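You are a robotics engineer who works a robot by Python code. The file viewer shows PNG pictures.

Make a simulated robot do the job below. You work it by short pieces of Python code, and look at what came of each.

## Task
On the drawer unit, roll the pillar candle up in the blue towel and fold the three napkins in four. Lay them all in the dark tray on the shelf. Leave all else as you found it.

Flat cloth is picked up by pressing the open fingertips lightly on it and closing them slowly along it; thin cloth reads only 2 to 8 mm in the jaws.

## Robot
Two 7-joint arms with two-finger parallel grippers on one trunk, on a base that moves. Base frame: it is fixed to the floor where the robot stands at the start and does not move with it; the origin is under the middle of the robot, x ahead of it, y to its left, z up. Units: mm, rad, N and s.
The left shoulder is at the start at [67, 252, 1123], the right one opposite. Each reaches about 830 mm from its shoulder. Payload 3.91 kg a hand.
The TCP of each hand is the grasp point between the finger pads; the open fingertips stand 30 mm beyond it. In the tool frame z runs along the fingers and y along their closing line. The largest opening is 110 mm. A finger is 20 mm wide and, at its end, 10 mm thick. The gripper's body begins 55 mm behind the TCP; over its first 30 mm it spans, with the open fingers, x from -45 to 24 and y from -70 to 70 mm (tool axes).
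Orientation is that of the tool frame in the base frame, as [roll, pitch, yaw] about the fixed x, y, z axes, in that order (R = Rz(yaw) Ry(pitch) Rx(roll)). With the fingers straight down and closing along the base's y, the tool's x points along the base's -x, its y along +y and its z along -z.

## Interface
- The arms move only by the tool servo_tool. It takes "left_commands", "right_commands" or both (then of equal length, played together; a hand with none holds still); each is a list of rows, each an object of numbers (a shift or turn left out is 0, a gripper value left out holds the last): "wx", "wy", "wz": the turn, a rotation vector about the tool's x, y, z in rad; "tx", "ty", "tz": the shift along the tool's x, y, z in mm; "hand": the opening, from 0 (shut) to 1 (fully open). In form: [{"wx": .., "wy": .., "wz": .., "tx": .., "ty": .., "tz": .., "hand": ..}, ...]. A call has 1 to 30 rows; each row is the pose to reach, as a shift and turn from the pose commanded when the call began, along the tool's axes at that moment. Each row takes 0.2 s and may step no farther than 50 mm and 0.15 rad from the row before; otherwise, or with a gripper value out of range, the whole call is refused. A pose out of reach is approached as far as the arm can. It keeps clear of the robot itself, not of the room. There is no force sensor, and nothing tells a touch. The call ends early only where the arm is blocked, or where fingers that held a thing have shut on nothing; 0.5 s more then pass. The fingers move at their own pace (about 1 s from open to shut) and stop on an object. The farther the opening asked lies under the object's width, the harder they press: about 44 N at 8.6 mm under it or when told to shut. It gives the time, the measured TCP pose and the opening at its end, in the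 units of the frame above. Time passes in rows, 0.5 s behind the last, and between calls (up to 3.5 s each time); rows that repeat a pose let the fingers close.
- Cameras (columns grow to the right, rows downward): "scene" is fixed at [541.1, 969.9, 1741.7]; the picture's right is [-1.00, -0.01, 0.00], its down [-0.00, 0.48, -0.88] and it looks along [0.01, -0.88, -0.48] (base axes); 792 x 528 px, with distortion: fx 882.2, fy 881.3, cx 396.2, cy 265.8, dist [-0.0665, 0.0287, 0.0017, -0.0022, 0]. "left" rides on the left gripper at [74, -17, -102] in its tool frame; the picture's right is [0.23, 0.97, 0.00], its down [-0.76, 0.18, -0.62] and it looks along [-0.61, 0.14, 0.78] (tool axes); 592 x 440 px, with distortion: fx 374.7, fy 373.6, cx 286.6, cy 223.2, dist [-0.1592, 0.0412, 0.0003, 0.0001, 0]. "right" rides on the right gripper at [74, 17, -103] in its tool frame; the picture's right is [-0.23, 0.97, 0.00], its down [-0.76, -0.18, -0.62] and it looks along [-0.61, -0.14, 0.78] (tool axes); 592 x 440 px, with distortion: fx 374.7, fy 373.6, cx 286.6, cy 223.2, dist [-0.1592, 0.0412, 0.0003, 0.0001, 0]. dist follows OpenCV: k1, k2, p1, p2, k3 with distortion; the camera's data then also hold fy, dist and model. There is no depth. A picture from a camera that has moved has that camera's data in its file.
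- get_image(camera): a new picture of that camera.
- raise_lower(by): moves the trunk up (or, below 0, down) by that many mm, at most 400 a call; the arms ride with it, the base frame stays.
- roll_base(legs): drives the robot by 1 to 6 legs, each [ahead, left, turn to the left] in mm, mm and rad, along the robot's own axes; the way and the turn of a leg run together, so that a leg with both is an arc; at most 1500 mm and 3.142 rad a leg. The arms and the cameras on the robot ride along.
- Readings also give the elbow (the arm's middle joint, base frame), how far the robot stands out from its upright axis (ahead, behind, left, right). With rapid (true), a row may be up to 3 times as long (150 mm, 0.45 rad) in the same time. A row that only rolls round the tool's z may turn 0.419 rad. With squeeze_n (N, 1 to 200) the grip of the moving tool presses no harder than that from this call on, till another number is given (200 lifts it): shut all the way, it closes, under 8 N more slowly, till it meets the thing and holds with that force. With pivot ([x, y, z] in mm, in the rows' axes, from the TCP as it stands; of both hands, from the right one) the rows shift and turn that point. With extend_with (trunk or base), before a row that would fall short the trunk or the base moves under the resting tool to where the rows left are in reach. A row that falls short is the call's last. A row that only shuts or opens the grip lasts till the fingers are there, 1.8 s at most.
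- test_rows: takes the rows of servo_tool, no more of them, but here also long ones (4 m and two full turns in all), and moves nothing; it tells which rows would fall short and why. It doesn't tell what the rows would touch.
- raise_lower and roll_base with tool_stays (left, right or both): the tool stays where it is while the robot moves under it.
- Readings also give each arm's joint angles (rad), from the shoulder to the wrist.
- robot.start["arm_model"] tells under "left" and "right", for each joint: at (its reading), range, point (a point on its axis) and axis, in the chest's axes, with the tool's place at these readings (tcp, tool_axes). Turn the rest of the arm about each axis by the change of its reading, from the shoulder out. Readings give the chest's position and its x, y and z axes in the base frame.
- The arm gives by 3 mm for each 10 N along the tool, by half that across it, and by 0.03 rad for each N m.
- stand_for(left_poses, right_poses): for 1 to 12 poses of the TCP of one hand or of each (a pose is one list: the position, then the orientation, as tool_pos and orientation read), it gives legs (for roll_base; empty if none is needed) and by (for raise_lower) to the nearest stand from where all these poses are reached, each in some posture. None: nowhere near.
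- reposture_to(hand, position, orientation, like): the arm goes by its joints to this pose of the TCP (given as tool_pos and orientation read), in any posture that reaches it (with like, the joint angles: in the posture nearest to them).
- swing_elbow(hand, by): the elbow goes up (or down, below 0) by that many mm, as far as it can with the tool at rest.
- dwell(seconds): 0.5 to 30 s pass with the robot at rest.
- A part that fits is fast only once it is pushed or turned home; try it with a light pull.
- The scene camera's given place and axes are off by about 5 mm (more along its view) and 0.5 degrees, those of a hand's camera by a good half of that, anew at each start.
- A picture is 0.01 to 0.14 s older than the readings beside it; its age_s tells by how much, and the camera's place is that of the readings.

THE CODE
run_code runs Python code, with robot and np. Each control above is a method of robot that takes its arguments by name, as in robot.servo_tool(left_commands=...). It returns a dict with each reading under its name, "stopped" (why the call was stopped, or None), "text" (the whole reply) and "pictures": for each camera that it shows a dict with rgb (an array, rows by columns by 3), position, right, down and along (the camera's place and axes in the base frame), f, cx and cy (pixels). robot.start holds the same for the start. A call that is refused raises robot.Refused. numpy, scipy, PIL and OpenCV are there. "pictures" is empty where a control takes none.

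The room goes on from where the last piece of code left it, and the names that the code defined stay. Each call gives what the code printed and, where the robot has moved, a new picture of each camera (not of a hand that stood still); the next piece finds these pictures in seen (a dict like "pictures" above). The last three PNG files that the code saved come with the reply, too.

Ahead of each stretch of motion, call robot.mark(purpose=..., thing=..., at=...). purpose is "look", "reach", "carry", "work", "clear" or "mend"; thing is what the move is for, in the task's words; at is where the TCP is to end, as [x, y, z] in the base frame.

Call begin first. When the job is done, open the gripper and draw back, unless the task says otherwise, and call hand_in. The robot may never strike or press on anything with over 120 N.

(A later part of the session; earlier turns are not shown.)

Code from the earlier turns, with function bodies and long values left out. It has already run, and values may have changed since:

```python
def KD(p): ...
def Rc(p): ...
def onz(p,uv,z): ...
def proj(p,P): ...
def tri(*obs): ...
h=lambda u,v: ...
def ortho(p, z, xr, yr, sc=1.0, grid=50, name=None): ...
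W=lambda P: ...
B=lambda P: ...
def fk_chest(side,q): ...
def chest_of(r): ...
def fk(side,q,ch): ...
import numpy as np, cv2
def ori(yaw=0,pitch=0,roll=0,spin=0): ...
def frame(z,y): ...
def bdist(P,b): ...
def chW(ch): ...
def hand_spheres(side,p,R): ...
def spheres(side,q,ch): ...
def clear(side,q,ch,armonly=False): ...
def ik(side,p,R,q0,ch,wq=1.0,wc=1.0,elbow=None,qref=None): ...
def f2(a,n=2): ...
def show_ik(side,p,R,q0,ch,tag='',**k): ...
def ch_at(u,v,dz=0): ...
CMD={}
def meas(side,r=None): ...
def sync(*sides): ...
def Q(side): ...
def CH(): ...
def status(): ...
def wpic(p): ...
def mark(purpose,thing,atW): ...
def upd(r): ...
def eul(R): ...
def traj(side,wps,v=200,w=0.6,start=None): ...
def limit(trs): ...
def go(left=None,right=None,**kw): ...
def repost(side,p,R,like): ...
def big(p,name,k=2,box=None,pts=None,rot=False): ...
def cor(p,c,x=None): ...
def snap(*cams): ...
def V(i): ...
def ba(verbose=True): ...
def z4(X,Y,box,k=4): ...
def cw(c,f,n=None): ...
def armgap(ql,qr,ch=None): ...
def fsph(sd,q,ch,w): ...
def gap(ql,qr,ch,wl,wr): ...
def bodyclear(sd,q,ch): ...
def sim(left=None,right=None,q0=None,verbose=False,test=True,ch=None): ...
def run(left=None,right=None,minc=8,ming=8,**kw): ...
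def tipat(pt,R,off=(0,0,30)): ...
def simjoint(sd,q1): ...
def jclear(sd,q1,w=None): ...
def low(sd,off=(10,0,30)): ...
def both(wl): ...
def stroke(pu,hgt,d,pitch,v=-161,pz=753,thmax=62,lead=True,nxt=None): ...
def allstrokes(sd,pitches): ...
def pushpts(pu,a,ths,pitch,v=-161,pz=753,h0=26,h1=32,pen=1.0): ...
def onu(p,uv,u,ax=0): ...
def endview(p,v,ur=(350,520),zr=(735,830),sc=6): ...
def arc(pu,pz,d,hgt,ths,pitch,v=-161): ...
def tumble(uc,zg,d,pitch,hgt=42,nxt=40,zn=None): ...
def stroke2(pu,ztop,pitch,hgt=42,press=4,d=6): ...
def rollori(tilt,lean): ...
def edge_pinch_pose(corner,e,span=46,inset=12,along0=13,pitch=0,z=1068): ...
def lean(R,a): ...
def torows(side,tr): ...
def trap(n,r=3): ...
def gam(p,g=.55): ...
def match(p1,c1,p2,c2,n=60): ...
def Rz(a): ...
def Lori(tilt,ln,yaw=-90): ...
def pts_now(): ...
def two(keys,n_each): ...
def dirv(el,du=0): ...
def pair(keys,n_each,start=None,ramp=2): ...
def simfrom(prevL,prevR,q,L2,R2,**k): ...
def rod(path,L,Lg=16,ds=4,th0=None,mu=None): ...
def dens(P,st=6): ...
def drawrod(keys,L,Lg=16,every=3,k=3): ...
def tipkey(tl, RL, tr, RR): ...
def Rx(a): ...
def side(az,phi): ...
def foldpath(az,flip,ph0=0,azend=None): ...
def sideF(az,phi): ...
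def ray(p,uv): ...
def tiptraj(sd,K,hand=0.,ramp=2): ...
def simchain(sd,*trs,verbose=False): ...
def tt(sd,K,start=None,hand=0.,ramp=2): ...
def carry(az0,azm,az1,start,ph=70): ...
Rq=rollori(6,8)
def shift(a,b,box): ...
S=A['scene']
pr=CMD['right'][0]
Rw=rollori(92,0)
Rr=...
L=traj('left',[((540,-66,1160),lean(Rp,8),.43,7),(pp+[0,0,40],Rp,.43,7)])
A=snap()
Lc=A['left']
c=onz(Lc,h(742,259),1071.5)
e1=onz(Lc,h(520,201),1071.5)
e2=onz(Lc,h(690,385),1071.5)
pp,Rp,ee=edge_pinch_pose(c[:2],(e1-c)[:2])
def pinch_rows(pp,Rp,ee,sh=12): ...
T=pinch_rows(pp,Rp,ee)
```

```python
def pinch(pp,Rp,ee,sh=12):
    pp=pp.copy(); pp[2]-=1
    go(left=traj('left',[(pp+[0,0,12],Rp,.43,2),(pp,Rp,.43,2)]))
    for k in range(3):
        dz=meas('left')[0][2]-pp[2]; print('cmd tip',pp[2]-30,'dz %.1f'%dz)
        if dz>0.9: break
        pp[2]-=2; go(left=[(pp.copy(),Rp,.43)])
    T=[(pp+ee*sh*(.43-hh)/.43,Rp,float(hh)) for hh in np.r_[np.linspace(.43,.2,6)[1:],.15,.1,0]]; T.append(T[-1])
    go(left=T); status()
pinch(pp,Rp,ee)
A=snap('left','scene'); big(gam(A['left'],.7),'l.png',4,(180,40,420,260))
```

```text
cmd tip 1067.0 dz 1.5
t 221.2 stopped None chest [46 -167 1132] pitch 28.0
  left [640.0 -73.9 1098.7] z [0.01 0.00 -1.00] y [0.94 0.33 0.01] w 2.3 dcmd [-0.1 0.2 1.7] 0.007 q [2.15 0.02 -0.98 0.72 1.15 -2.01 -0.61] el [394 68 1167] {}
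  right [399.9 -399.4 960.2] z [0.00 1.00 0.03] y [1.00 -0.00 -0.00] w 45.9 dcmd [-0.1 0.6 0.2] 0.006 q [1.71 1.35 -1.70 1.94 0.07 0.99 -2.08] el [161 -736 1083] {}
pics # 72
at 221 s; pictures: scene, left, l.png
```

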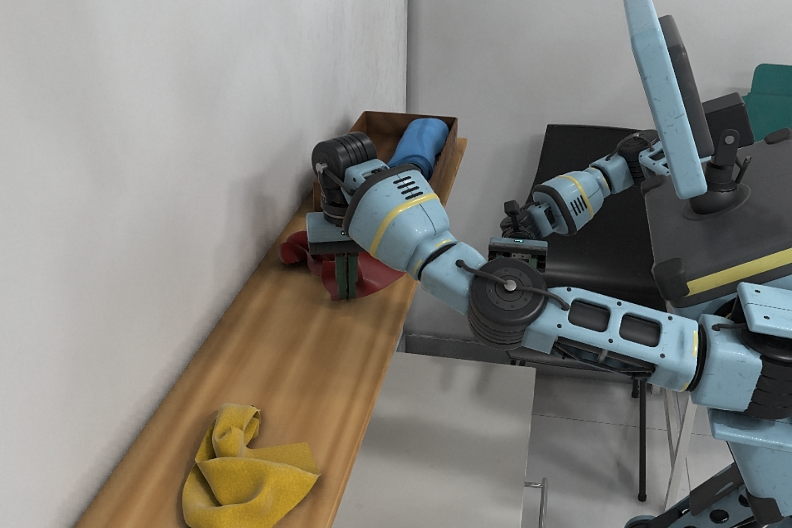

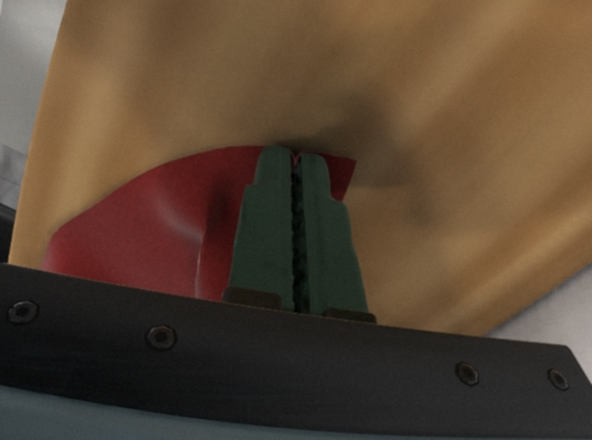

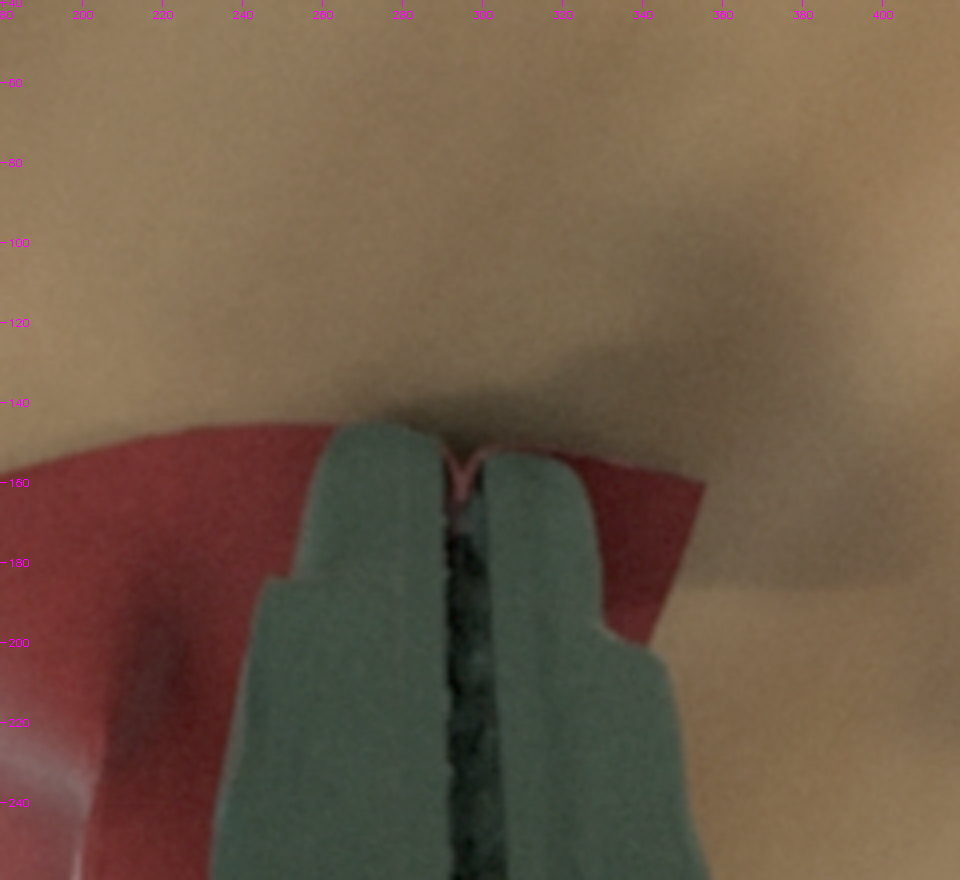

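```python
K=[((615,-76,1125),Lori(0,10,-75),3),((560,-90,1205),Lori(0,14,-100),5),((470,-125,1235),Lori(0,10,-135),5),((415,-160,1200),Lori(0,4,-170),5),((420,-170,1150),Lori(0,3,-188),5)]
T=tt('left',K)
mark('carry','red napkin',T[-1][0])
run(left=T)
upd(robot.dwell(seconds=2.5))
A=snap(); big(gam(A['left'],.7),'l.png',2); big(gam(A['scene'],.7),'s.png',3,(330,130,630,450)); big(gam(A['right'],.6),'r.png',2)
```

```text
sim left 23 rows; end q [2.63 0.20 -1.51 1.57 2.09 -1.73 -1.86] el [341 124 1304] err 0.1 margin (0.01, 6, 0) {'body': (45, 16)}
  arm gap (264, 22)
t 226.1 stopped None chest [46 -167 1132] pitch 28.0
  left [418.5 -170.0 1179.0] z [0.05 -0.00 -1.00] y [-0.14 -0.99 -0.00] w 2.3 dcmd [0.0 0.0 -1.0] 0.003 q [2.54 0.20 -1.40 1.57 2.00 -1.81 -1.81] el [355 122 1281] {}
  right [400.4 -399.4 960.0] z [0.00 1.00 0.03] y [1.00 -0.00 0.00] w 45.9 dcmd [0.4 0.6 0.0] 0.004 q [1.76 1.34 -1.76 1.94 0.09 0.99 -2.11] el [163 -736 1086] {}
pics # 73
at 229 s; pictures: scene, right, left, l.png, s.png, r.png
```

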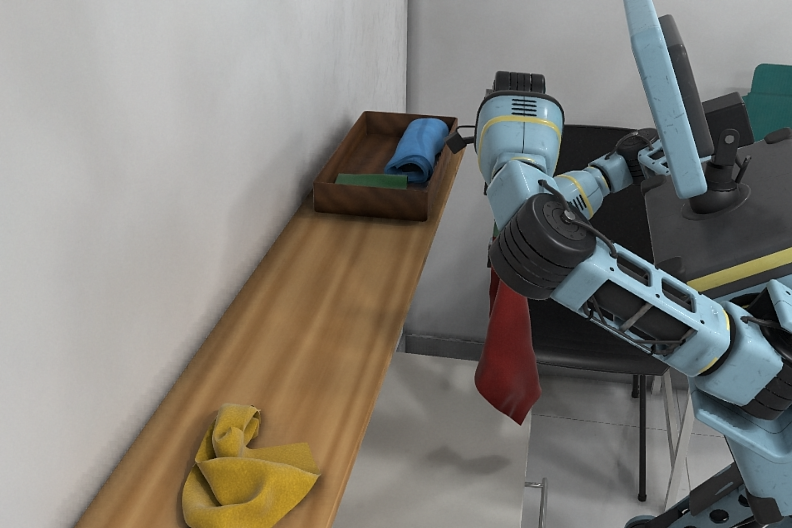

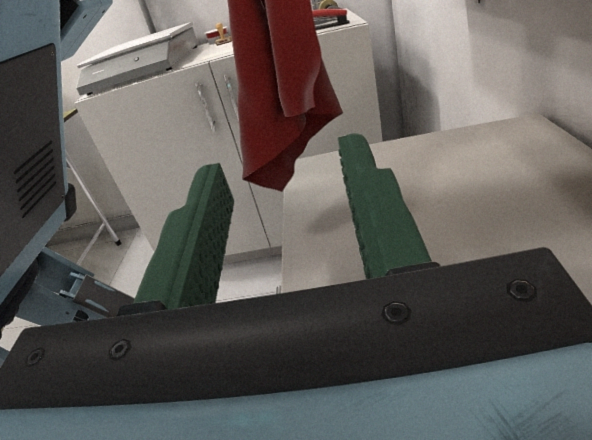

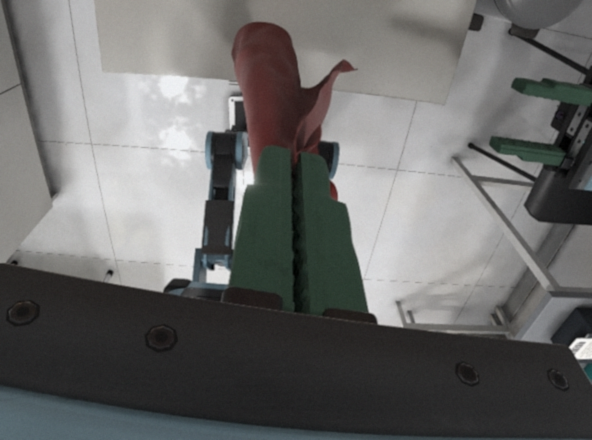

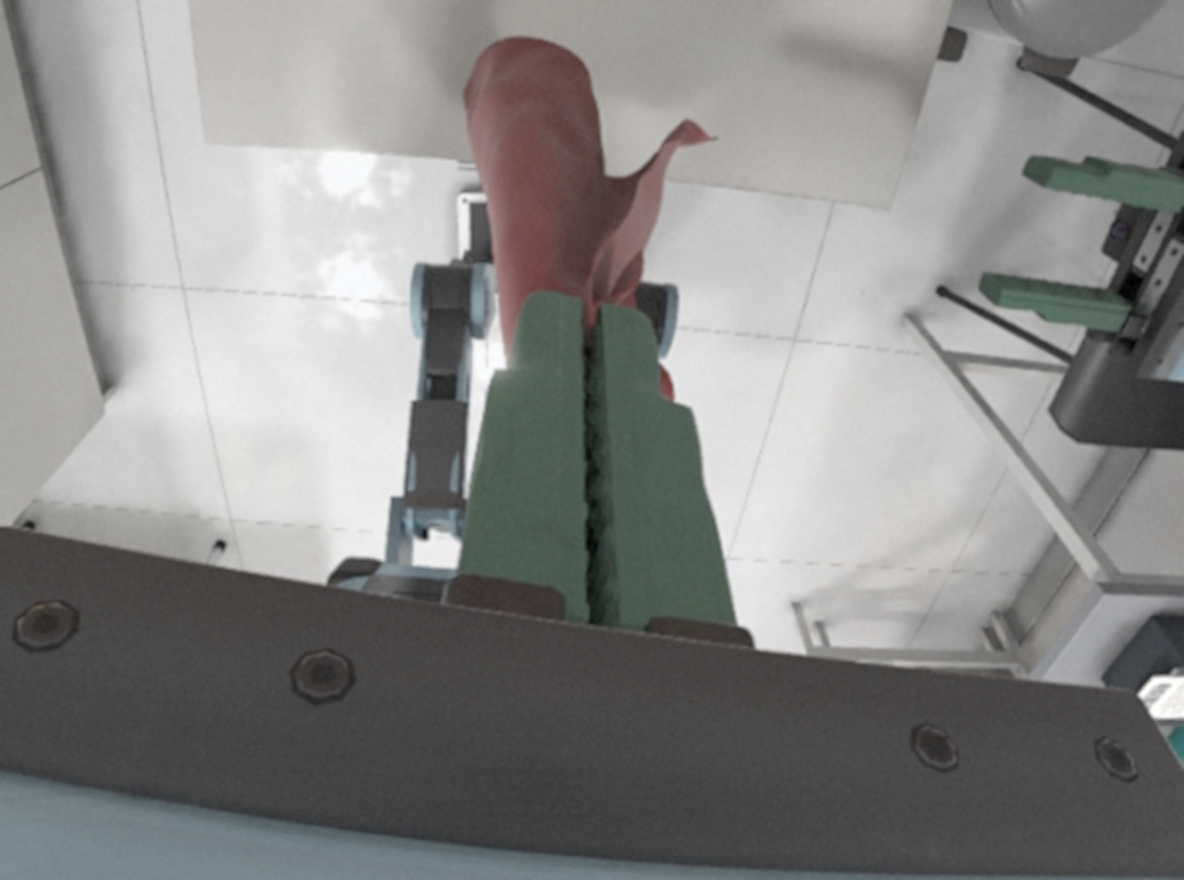

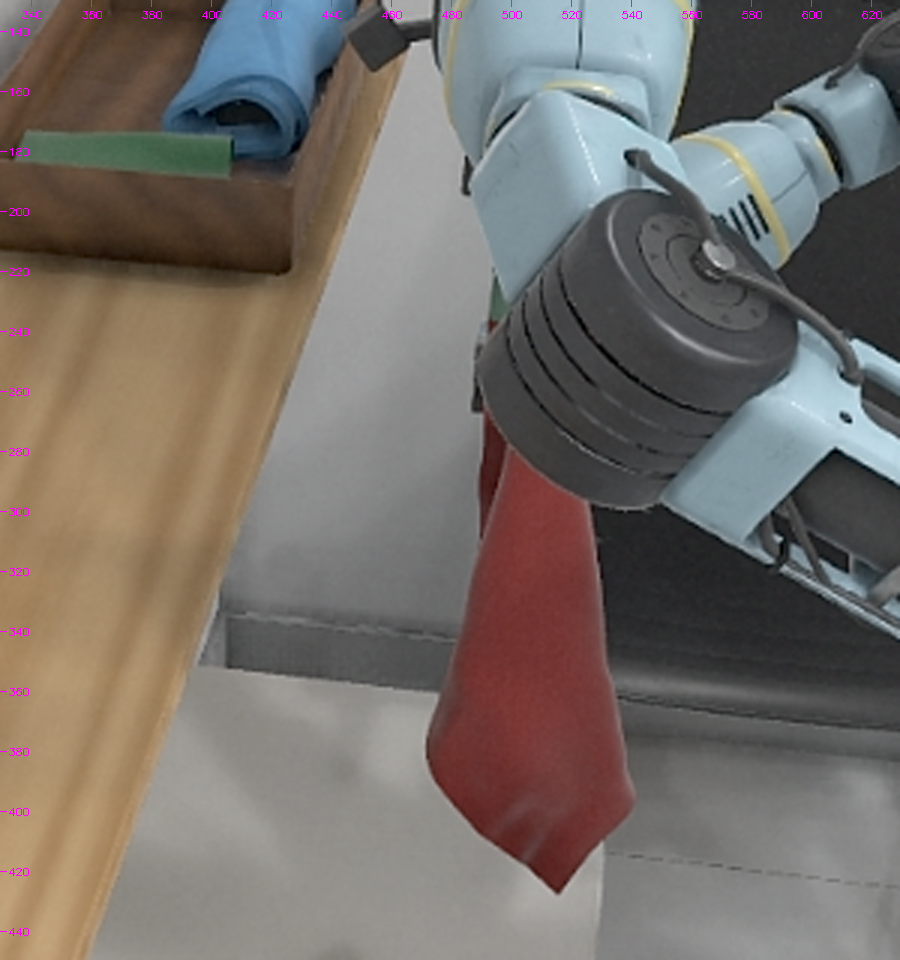

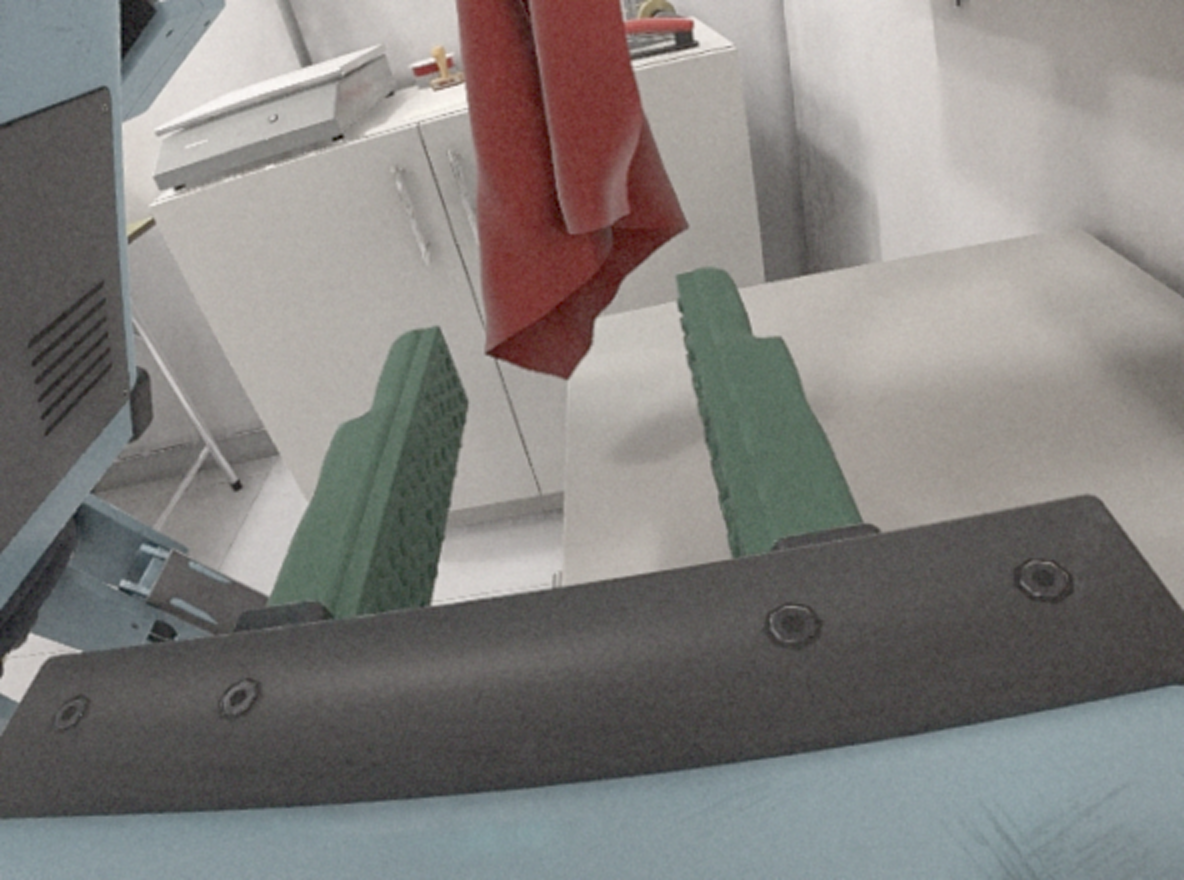

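```python
upd(robot.dwell(seconds=1.5))
def avg(c,n=5):
    p=snap(c)[c]; ims=[p['rgb'].astype(float)]+[robot.get_image(camera=c)['pictures'][c]['rgb'].astype(float) for _ in range(n-1)]
    d=dict(p); d['rgb']=np.mean(ims,0).round().astype(np.uint8); return d
Lc,Rn=avg('left'),avg('right'); S=snap('scene')['scene']
big(gam(Lc,.6),'l.png',5,(220,0,390,220)); big(gam(Rn,.55),'r.png',5,(210,0,370,210))
```

```text
pics # 74
pics # 75
pics # 76
at 232 s; pictures: scene, l.png, r.png
```

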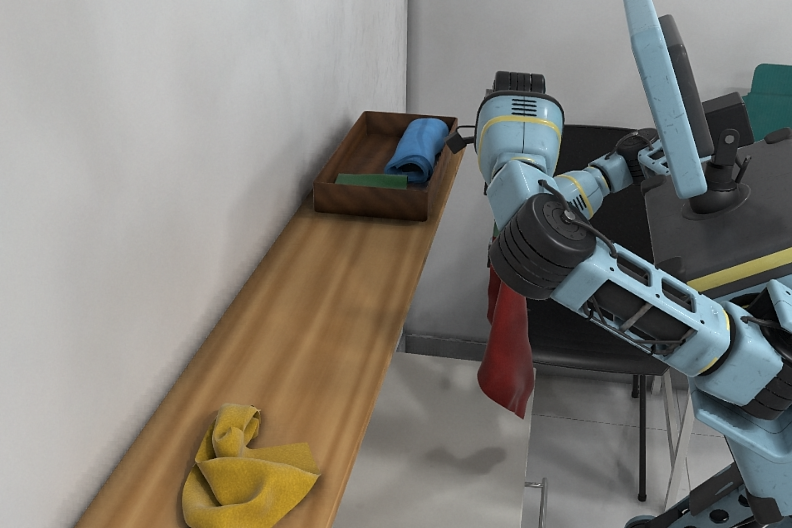

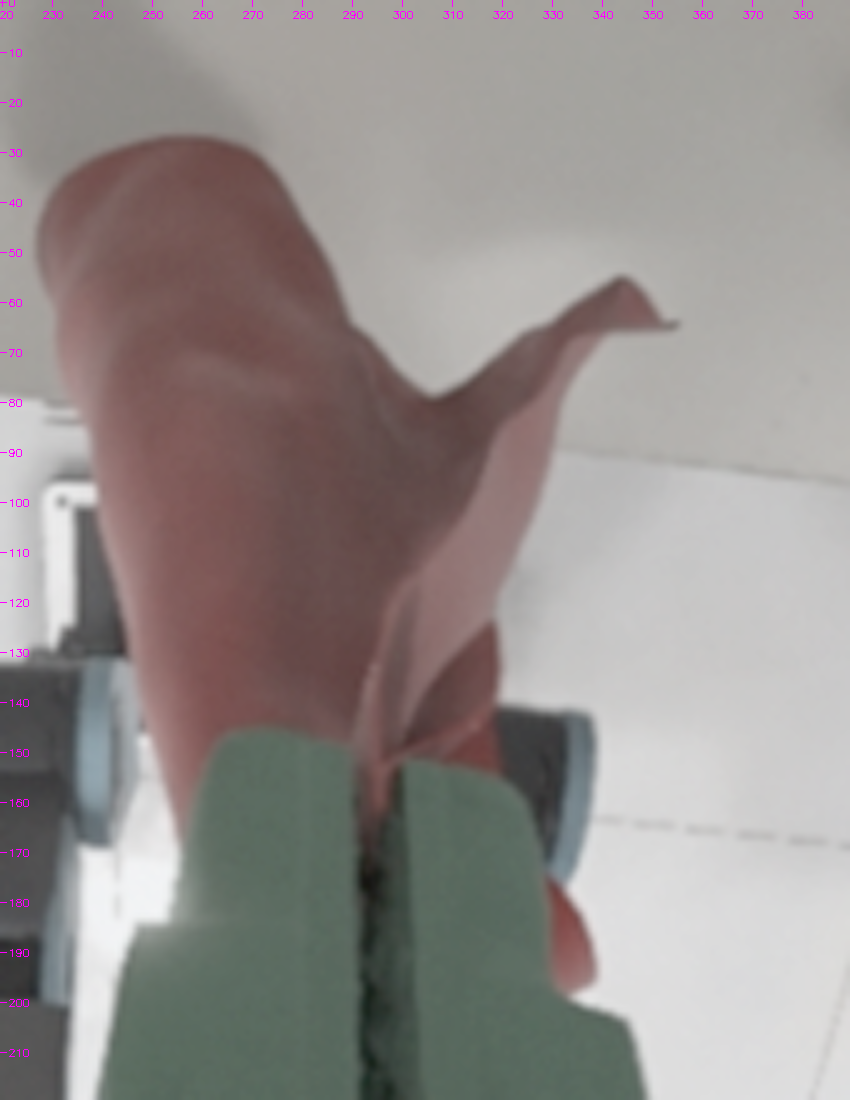

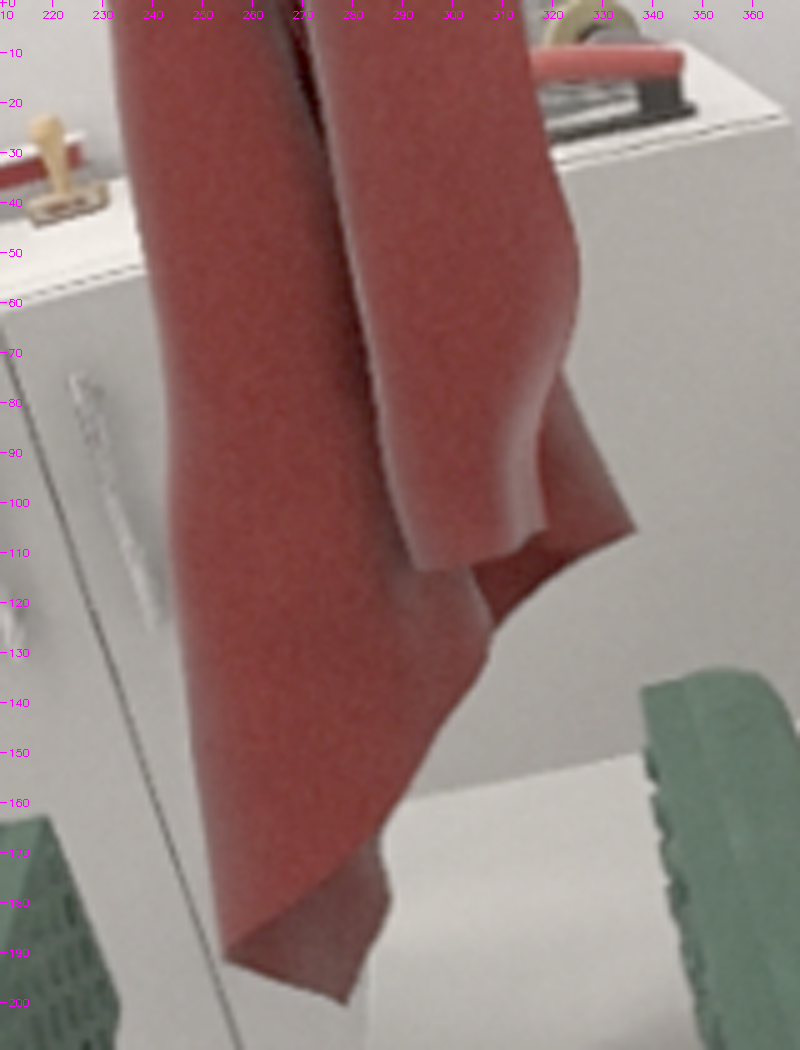

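```python
print('A',tri((Lc,(355,64)),(Rn,(318,104)))[:2],tri((Lc,(355,64)),(Rn,(293,113)))[:2])
print('bend',tri((Lc,(344,55)),(Rn,(318,104)))[:2]); print('valley',tri((Lc,(307,79)),(Rn,(293,113)))[:2])
print('bottom',tri((S,(523,419)),(Rn,(279,200)))[:2])
p0=CMD['left'][0]
for psi,pos in ((85,(430,-110,1180)),(85,(440,-40,1180))):
    n=36; s=trap(n); L=[(p0+(np.array(pos)-p0)*f,Lori(0,3+3*f,-188+(psi+188)*f),0.) for f in s]
    for az,tl in ((50,95),(50,75),(40,85),(60,95)):
        Rg=Rz(az-90)@rollori(tl,0); tip=np.array(pos)+[-46,-4,-245]
        Rr=traj('right',[(tipat(tip,Rg)-Rg[:,2]*90,Rg,.42,20),(None,None,None,12),(tipat(tip,Rg),Rg,.42,4)])
        print(psi,pos,az,tl); sim(L,Rr,test=False)
```

```text
A (array([ 420.2, -229.6,  934.4]), [0.1, 0.1]) (array([ 409.8, -230.8,  930.3]), [9.5, 9.5])
bend (array([ 423.1, -219.2,  930.2]), [3.0, 3.0])
valley (array([ 397.9, -190.2,  917.5]), [0.3, 0.3])
bottom (array([ 360. , -158.5,  812.5]), [1.6, 1.6])
85 (430, -110, 1180) 50 95
sim left 36 rows; end q [2.74 0.37 -1.65 1.70 2.12 -1.64 2.80] el [314 180 1323] err 0.0 margin (0.2, 7, 35) {'body': (49, 12)}
sim right 36 rows; end q [0.52 0.41 -0.88 2.34 -0.17 -0.40 -2.72] el [92 -528 808] err 2.3 margin (0.01, 4, 16) {'body': (44, 33)}
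  arm gap (206, 35)
85 (430, -110, 1180) 50 75
sim left 36 rows; end q [2.74 0.37 -1.65 1.70 2.12 -1.64 2.80] el [314 180 1323] err 0.0 margin (0.2, 7, 35) {'body': (49, 12)}
sim right 36 rows; end q [1.00 0.51 -1.16 2.48 -0.03 -1.01 -2.42] el [223 -556 863] err 67.5 margin (0.01, 4, 9) {'body': (63, 34)}
  arm gap (153, 35)
85 (430, -110, 1180) 40 85
sim left 36 rows; end q [2.74 0.37 -1.65 1.70 2.12 -1.64 2.80] el [314 180 1323] err 0.0 margin (0.2, 7, 35) {'body': (49, 12)}
sim right 36 rows; end q [0.49 0.26 -0.92 2.43 -0.31 -0.80 -2.74] el [81 -482 795] err 39.9 margin (0.01, 4, 8) {'body': (5, 33)}
  arm gap (184, 35)
85 (430, -110, 1180) 60 95
sim left 36 rows; end q [2.74 0.37 -1.65 1.70 2.12 -1.64 2.80] el [314 180 1323] err 0.0 margin (0.2, 7, 35) {'body': (49, 12)}
sim right 36 rows; end q [0.70 0.55 -0.95 2.30 0.07 -0.28 -2.72] el [144 -572 837] err 0.2 margin (0.06, 4, 19) {}
  arm gap (202, 35)
85 (440, -40, 1180) 50 95
sim left 36 rows; end q [2.72 0.56 -1.64 1.77 2.08 -1.70 2.71] el [300 237 1303] err 0.0 margin (0.22, 6, 0) {'body': (54, 14)}
sim right 36 rows; end q [0.59 0.20 -0.98 2.19 -0.27 -0.46 -2.71] el [115 -460 795] err 0.2 margin (0.1, 4, 15) {'body': (31, 31)}
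  arm gap (206, 35)
85 (440, -40, 1180) 50 75
sim left 36 rows; end q [2.72 0.56 -1.64 1.77 2.08 -1.70 2.71] el [300 237 1303] err 0.0 margin (0.22, 6, 0) {'body': (54, 14)}
sim right 36 rows; end q [1.18 0.31 -1.33 2.31 -0.11 -1.09 -2.28] el [277 -492 875] err 31.0 margin (0.01, 4, 9) {'body': (39, 33)}
  arm gap (153, 35)
85 (440, -40, 1180) 40 85
sim left 36 rows; end q [2.72 0.56 -1.64 1.77 2.08 -1.70 2.71] el [300 237 1303] err 0.0 margin (0.22, 6, 0) {'body': (54, 14)}
sim right 36 rows; end q [0.57 0.08 -1.03 2.25 -0.44 -0.84 -2.69] el [107 -418 791] err 12.5 margin (0.01, 4, 9) {'body': (-12, 19)}
  arm gap (184, 35)
85 (440, -40, 1180) 60 95
sim left 36 rows; end q [2.72 0.56 -1.64 1.77 2.08 -1.70 2.71] el [300 237 1303] err 0.0 margin (0.22, 6, 0) {'body': (54, 14)}
sim right 36 rows; end q [0.77 0.33 -1.04 2.16 -0.02 -0.36 -2.71] el [169 -502 817] err 0.1 margin (0.14, 4, 19) {'body': (69, 19)}
  arm gap (202, 35)
at 232 s; pictures: none, as the robot has not moved
```

```python
def go1(left=None,right=None,**kw):
    trs={k:t for k,t in (('left',left),('right',right)) if t}; n=max(len(t) for t in trs.values()); assert n<=30
    trs={sd:list(t)+[t[-1]]*(n-len(t)) for sd,t in trs.items()}
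    r=upd(robot.servo_tool(**{sd+'_commands':torows(sd,tr) for sd,tr in trs.items()},**kw))
    for sd,tr in trs.items(): CMD[sd]=list(tr[-1])
    status()
    if r['stopped'] or any(np.linalg.norm(meas(sd)[0]-CMD[sd][0])>15 for sd in trs): raise RuntimeError('motion ended early: '+r['text'][:600])
pos=np.array([440,-50,1180.]); psi=93; s=trap(30,4)
L=[(p0+(pos-p0)*f,Lori(0,3+2*f,-188+(psi+188)*f),0.) for f in s]
Rg=Rz(58-90)@rollori(97,0); tip=pos+[-45,-10,-243]
Rr=traj('right',[(tipat(tip,Rg)-Rg[:,2]*125+[12,-10,0],Rg,.42,26)])
o=sim(L,Rr)
if o['ok'] and o['clear']>8:
    mark('reach','red napkin',tipat(tip,Rg))
    go1(L,Rr,rapid=True)
    upd(robot.dwell(seconds=5))
    A=snap(); big(gam(A['left'],.7),'l.png',2); big(gam(A['scene'],.7),'s.png',3,(330,170,630,490)); big(gam(A['right'],.6),'r.png',2)
```

```text
sim left 54 rows; end q [2.73 0.53 -1.66 1.75 2.10 -1.68 2.85] el [302 227 1309] err 0.0 margin (0.15, 7, 53) {'body': (54, 9)}
sim right 54 rows; end q [0.41 0.72 -0.80 2.41 -0.02 -0.10 -2.70] el [64 -621 856] err 0.1 margin (0.1, 4, 43) {'body': (79, 48)}
  arm gap (255, 4)
t 238.7 stopped None chest [46 -166 1132] pitch 28.0
  left [440.9 -49.0 1178.9] z [0.09 0.00 -1.00] y [-1.00 -0.05 -0.09] w 2.3 dcmd [0.9 1.0 -1.1] 0.003 q [2.78 0.52 -1.73 1.75 2.14 -1.64 2.82] el [294 226 1319] {}
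  right [325.8 -200.1 918.1] z [0.52 0.84 0.12] y [0.85 -0.53 -0.00] w 45.9 dcmd [0.3 0.4 -0.0] 0.006 q [0.38 0.69 -0.76 2.42 0.30 -0.12 -3.04] el [57 -615 852] {}
pics # 77
at 244 s; pictures: scene, right, left, l.png, s.png, r.png
```

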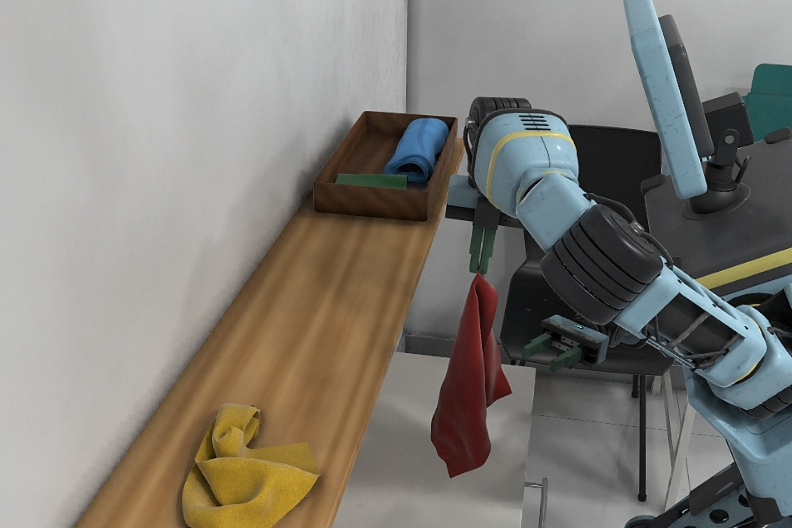

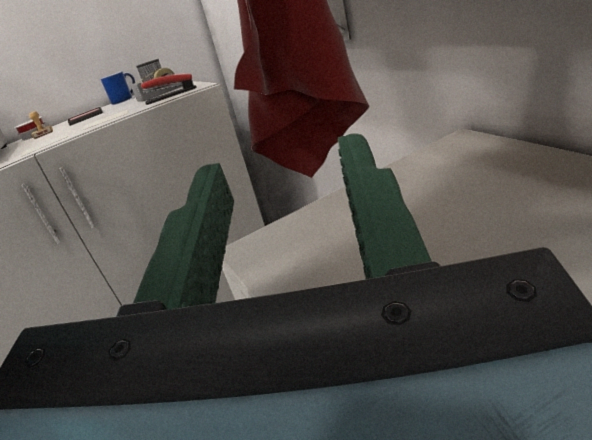

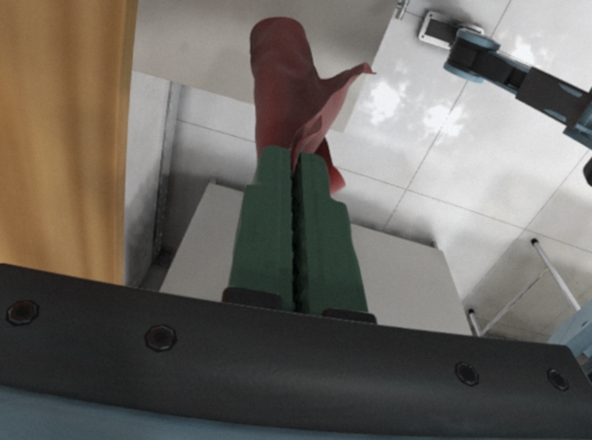

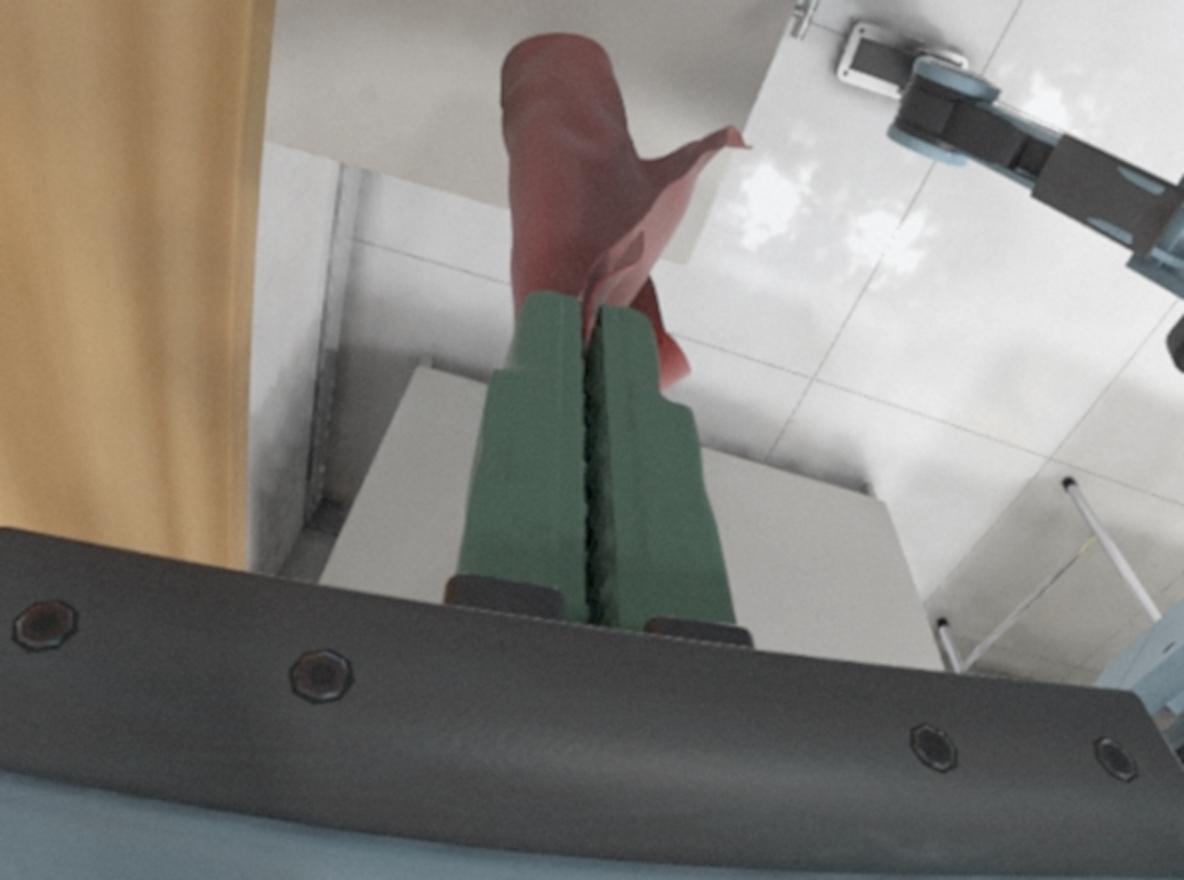

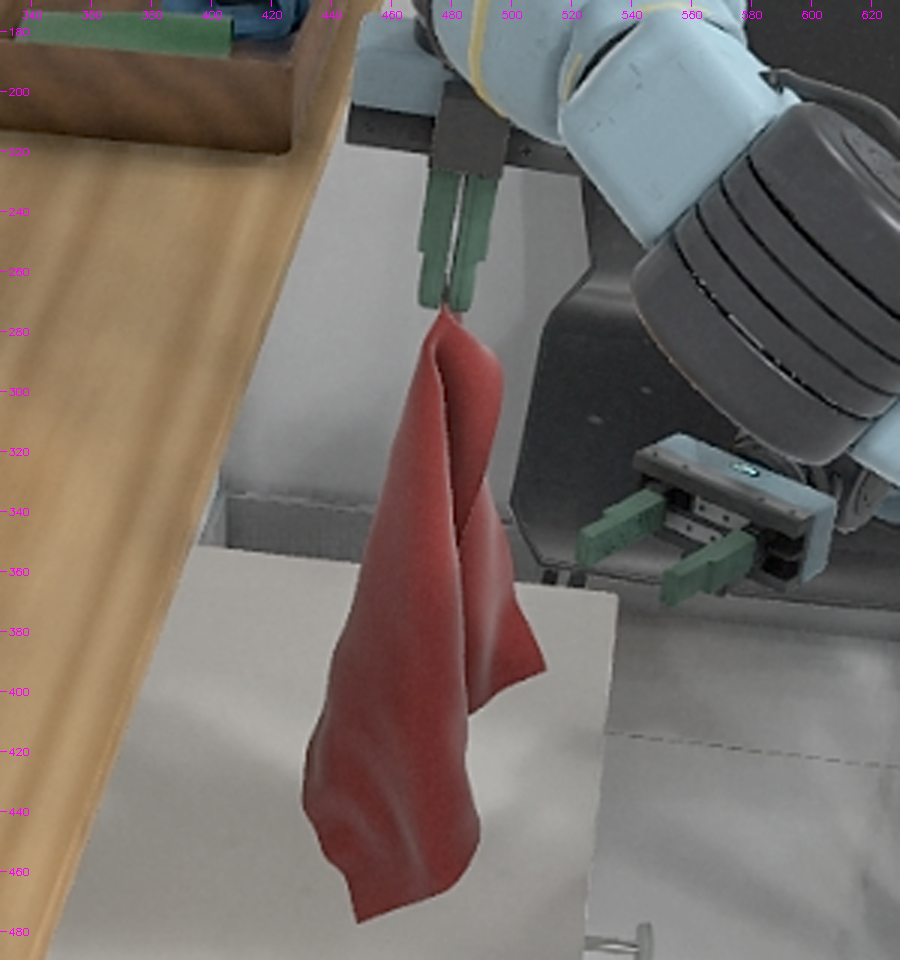

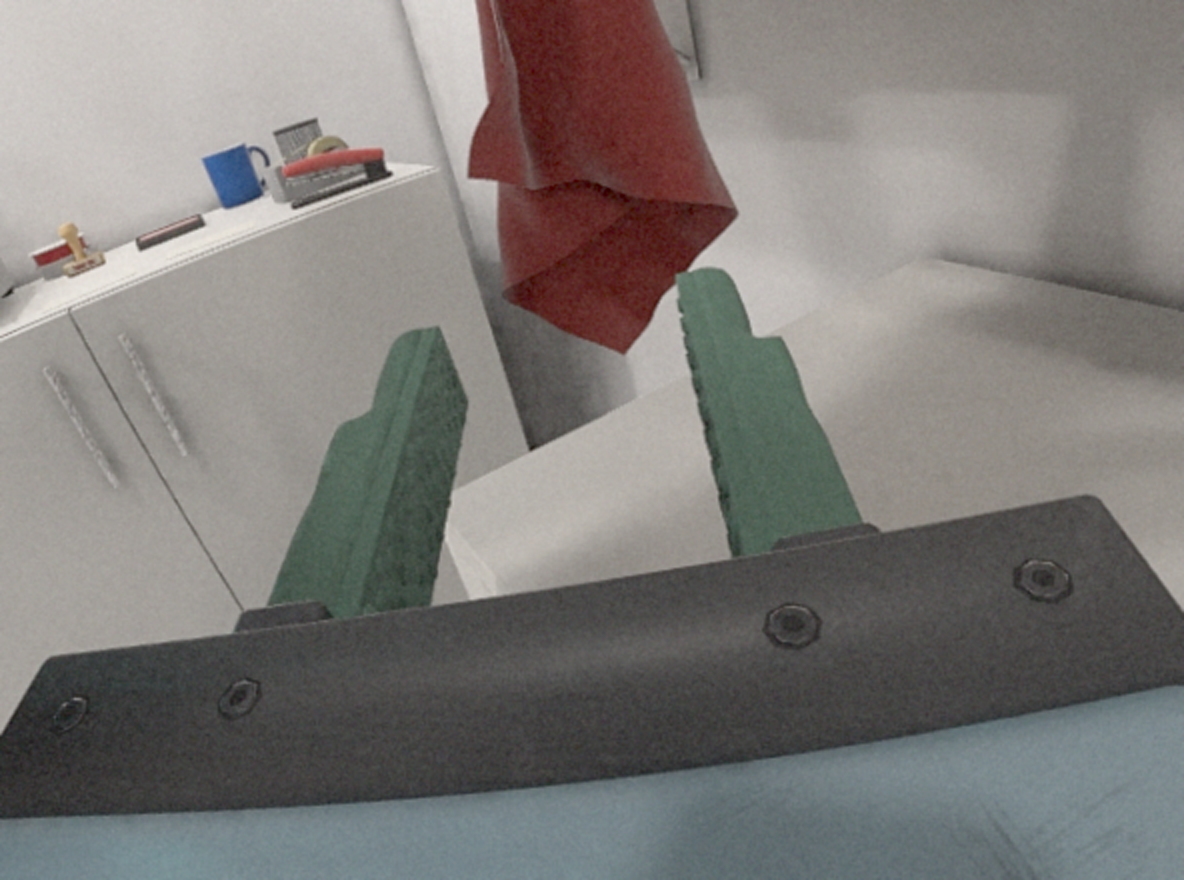

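```python
print('A',tri((A['left'],h(752,147)),(A['right'],h(469,177)),(A['scene'],(511.3,393)))[:2])
def redmask(p): 
    im=p['rgb'].astype(int); return (im[...,0]-im[...,1]>18)&(im[...,0]>1.45*im[...,1])&(im[...,0]>1.3*im[...,2])&(im[...,1]<1.35*im[...,2])
def rightmost(p,box,mask):
    m=mask(p)[box[1]:box[3],box[0]:box[2]]; ys,xs=np.nonzero(m); k=xs.argmax(); return xs[k]+box[0],ys[k]+box[1]
print(rightmost(A['scene'],(440,350,530,420),redmask))
for i in range(3):
    upd(robot.dwell(seconds=.8)); A=snap(); print(rightmost(A['scene'],(440,350,530,420),redmask))
big(gam(A['left'],.6),'l.png',5,(230,0,400,220)); big(gam(A['right'],.55),'r.png',5,(210,0,390,200)); big(gam(A['scene'],.6),'s.png',5,(420,260,540,490))
```

```text
A (array([380.8, -50.6, 938. ]), [1.7, 3.8, 3.7])
(np.int64(511), np.int64(391))
pics # 78
(np.int64(509), np.int64(390))
pics # 79
(np.int64(509), np.int64(389))
pics # 80
(np.int64(510), np.int64(390))
at 249 s; pictures: scene, l.png, r.png, s.png
```

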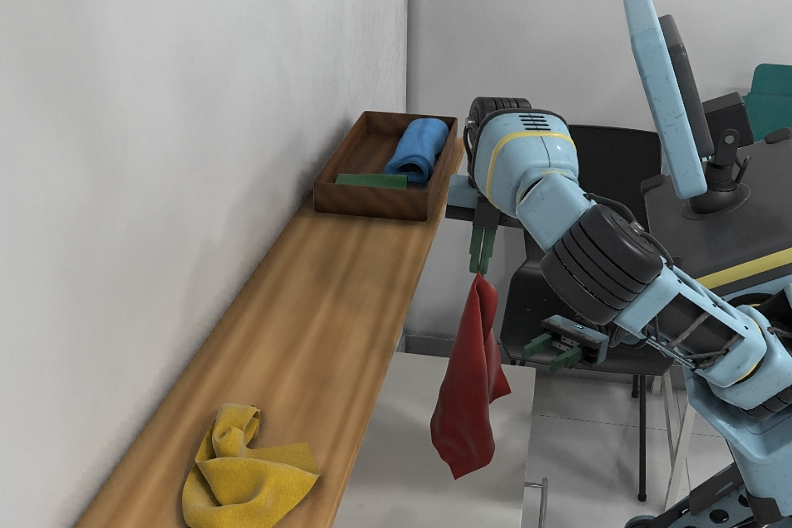

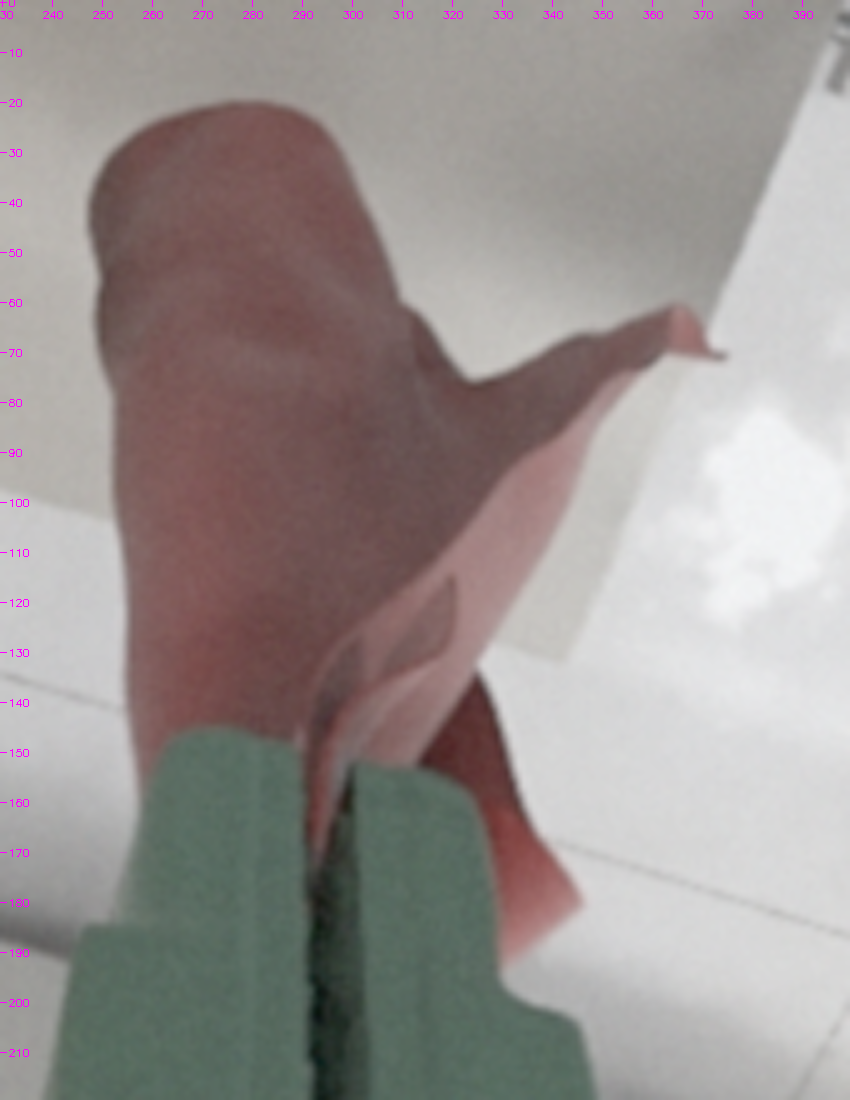

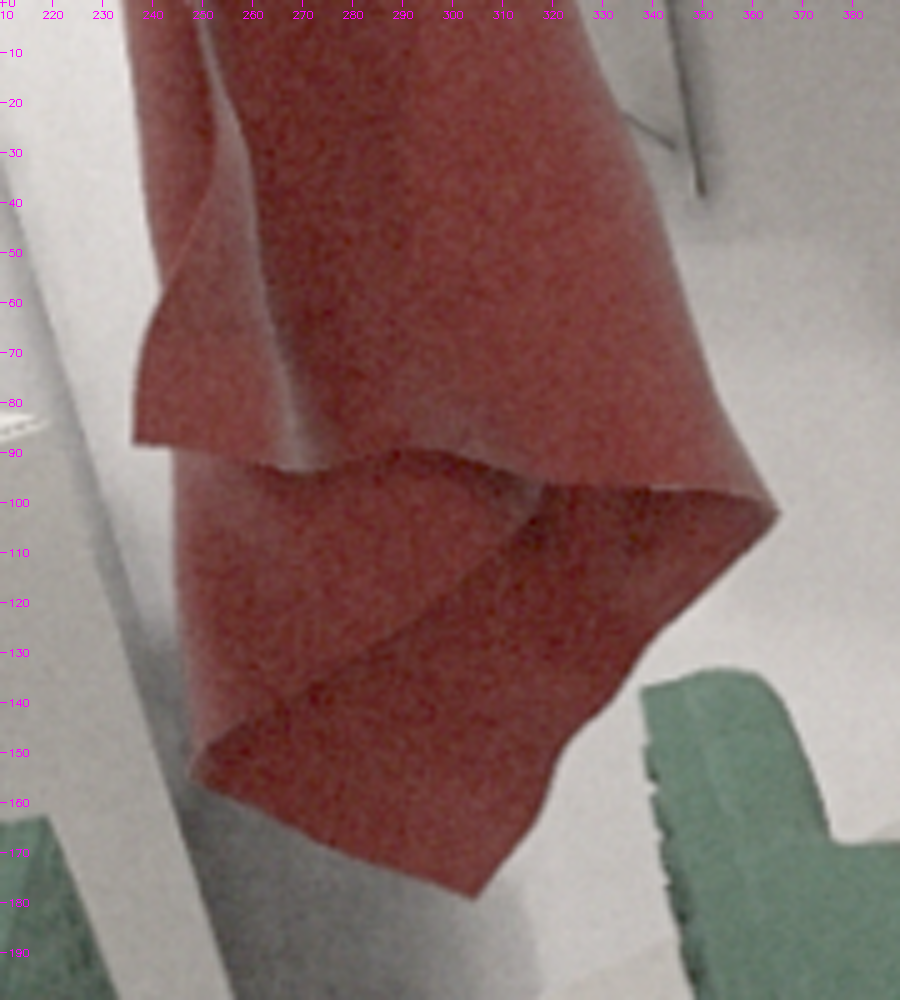

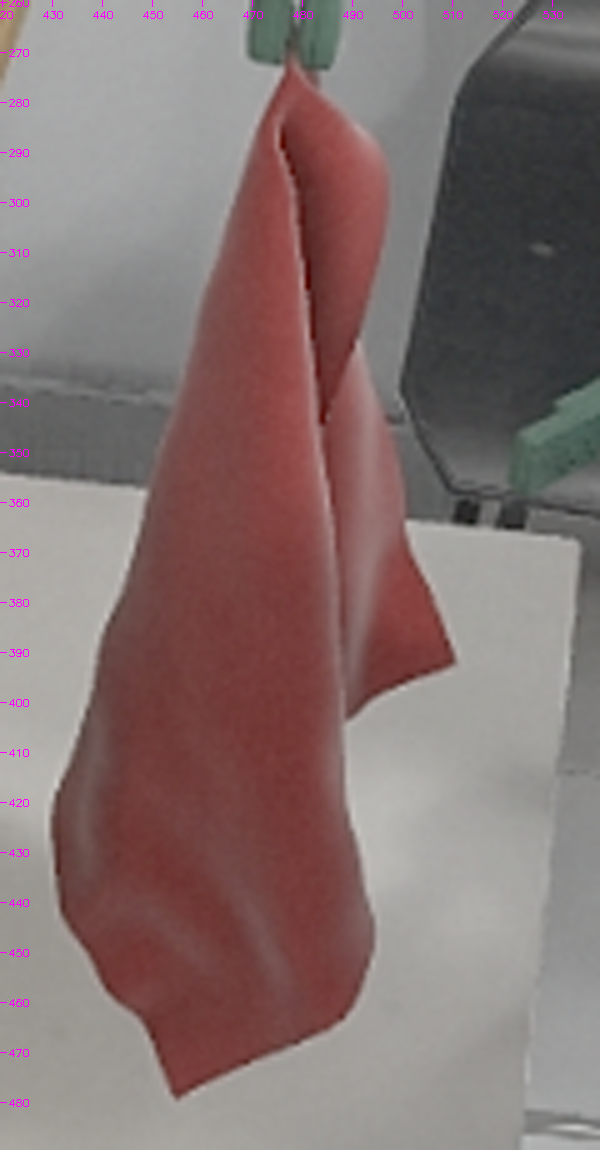

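```python
Lc,Rn=A['left'],A['right']
print(tri((Lc,(375,71)),(Rn,(236,88)))[:2])
match(Rn,[(245,89),(256,91),(268,94),(280,91),(292,89),(305,92),(315,96)],Lc,[(375,71),(371,69),(368,62),(365,60),(355,64),(345,66),(335,72),(325,76)])
print('edge up'); match(Rn,[(237,75),(241,60),(248,45),(253,30)],Lc,[(375,71),(365,70),(355,73),(348,80),(338,88),(330,96),(320,108)])
print('on z', [f2(onz(Lc,u,932),0) for u in [(375,71),(370,67),(365,60),(355,64),(345,66),(335,72),(325,76),(312,61)]])
```

```text
(array([381.1, -49.5, 934.4]), [1.2, 1.2])
(245, 89) [371 69] [386 -50 932] [0.2 0.2]
(256, 91) [366 61] [392 -55 929] [0.1 0.1]
(268, 94) [348 65] [405 -44 922] [0. 0.]
(280, 91) [325 76] [422 -28 918] [1.3 1.3]
(292, 89) [325 76] [426 -31 918] [6.1 6.1]
(305, 92) [325 76] [430 -33 914] [11.3 11.3]
(315, 96) [325 76] [433 -35 911] [15.4 15.4]
edge up
(237, 75) [375 71] [383 -51 943] [0.8 0.8]
(241, 60) [373 71] [388 -53 952] [0.1 0.1]
(248, 45) [366 70] [395 -54 960] [0.1 0.1]
(253, 30) [322 105] [420 -16 967] [0. 0.]
on z ['[382 -50 932]', '[387 -51 932]', '[394 -56 932]', '[401 -50 932]', '[408 -45 932]', '[415 -37 932]', '[422 -31 932]', '[438 -40 932]']
at 249 s; pictures: none, as the robot has not moved
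```

```python
Rg=Rz(55-90)@rollori(96,0); tipA=np.array([402,-41,938.]); pg=tipat(tipA,Rg)
T=traj('right',[(pg-Rg[:,2]*55,Rg,.42,4),(pg,Rg,.42,3),(pg-Rg[:,2]*1,Rg,.25,1),(pg-Rg[:,2]*4,Rg,.1,1),(pg-Rg[:,2]*6,Rg,0,1)]); T.append(T[-1])
run(right=T)
A=snap(); big(gam(A['left'],.6),'l.png',4,(230,0,480,220)); big(gam(A['right'],.55),'r.png',4,(180,0,420,230))
```

```text
sim right 11 rows; end q [0.68 0.27 -0.99 2.17 -0.14 -0.39 -2.71] el [144 -483 804] err 0.1 margin (0.08, 7, 0) {'body': (61, 1)}
  arm gap (193, 6)
t 250.9 stopped None chest [46 -167 1131] pitch 28.1
  left [440.4 -49.5 1179.2] z [0.09 0.00 -1.00] y [-1.00 -0.05 -0.09] w 2.3 dcmd [0.4 0.5 -0.8] 0.005 q [2.80 0.52 -1.75 1.75 2.15 -1.63 2.81] el [291 225 1322] {}
  right [382.0 -69.6 934.8] z [0.57 0.82 0.11] y [0.82 -0.57 -0.00] w 1.7 dcmd [0.6 0.7 0.6] 0.002 q [0.73 0.29 -1.03 2.17 -0.23 -0.40 -2.58] el [157 -490 809] {}
pics # 81
at 251 s; pictures: scene, right, l.png, r.png
```

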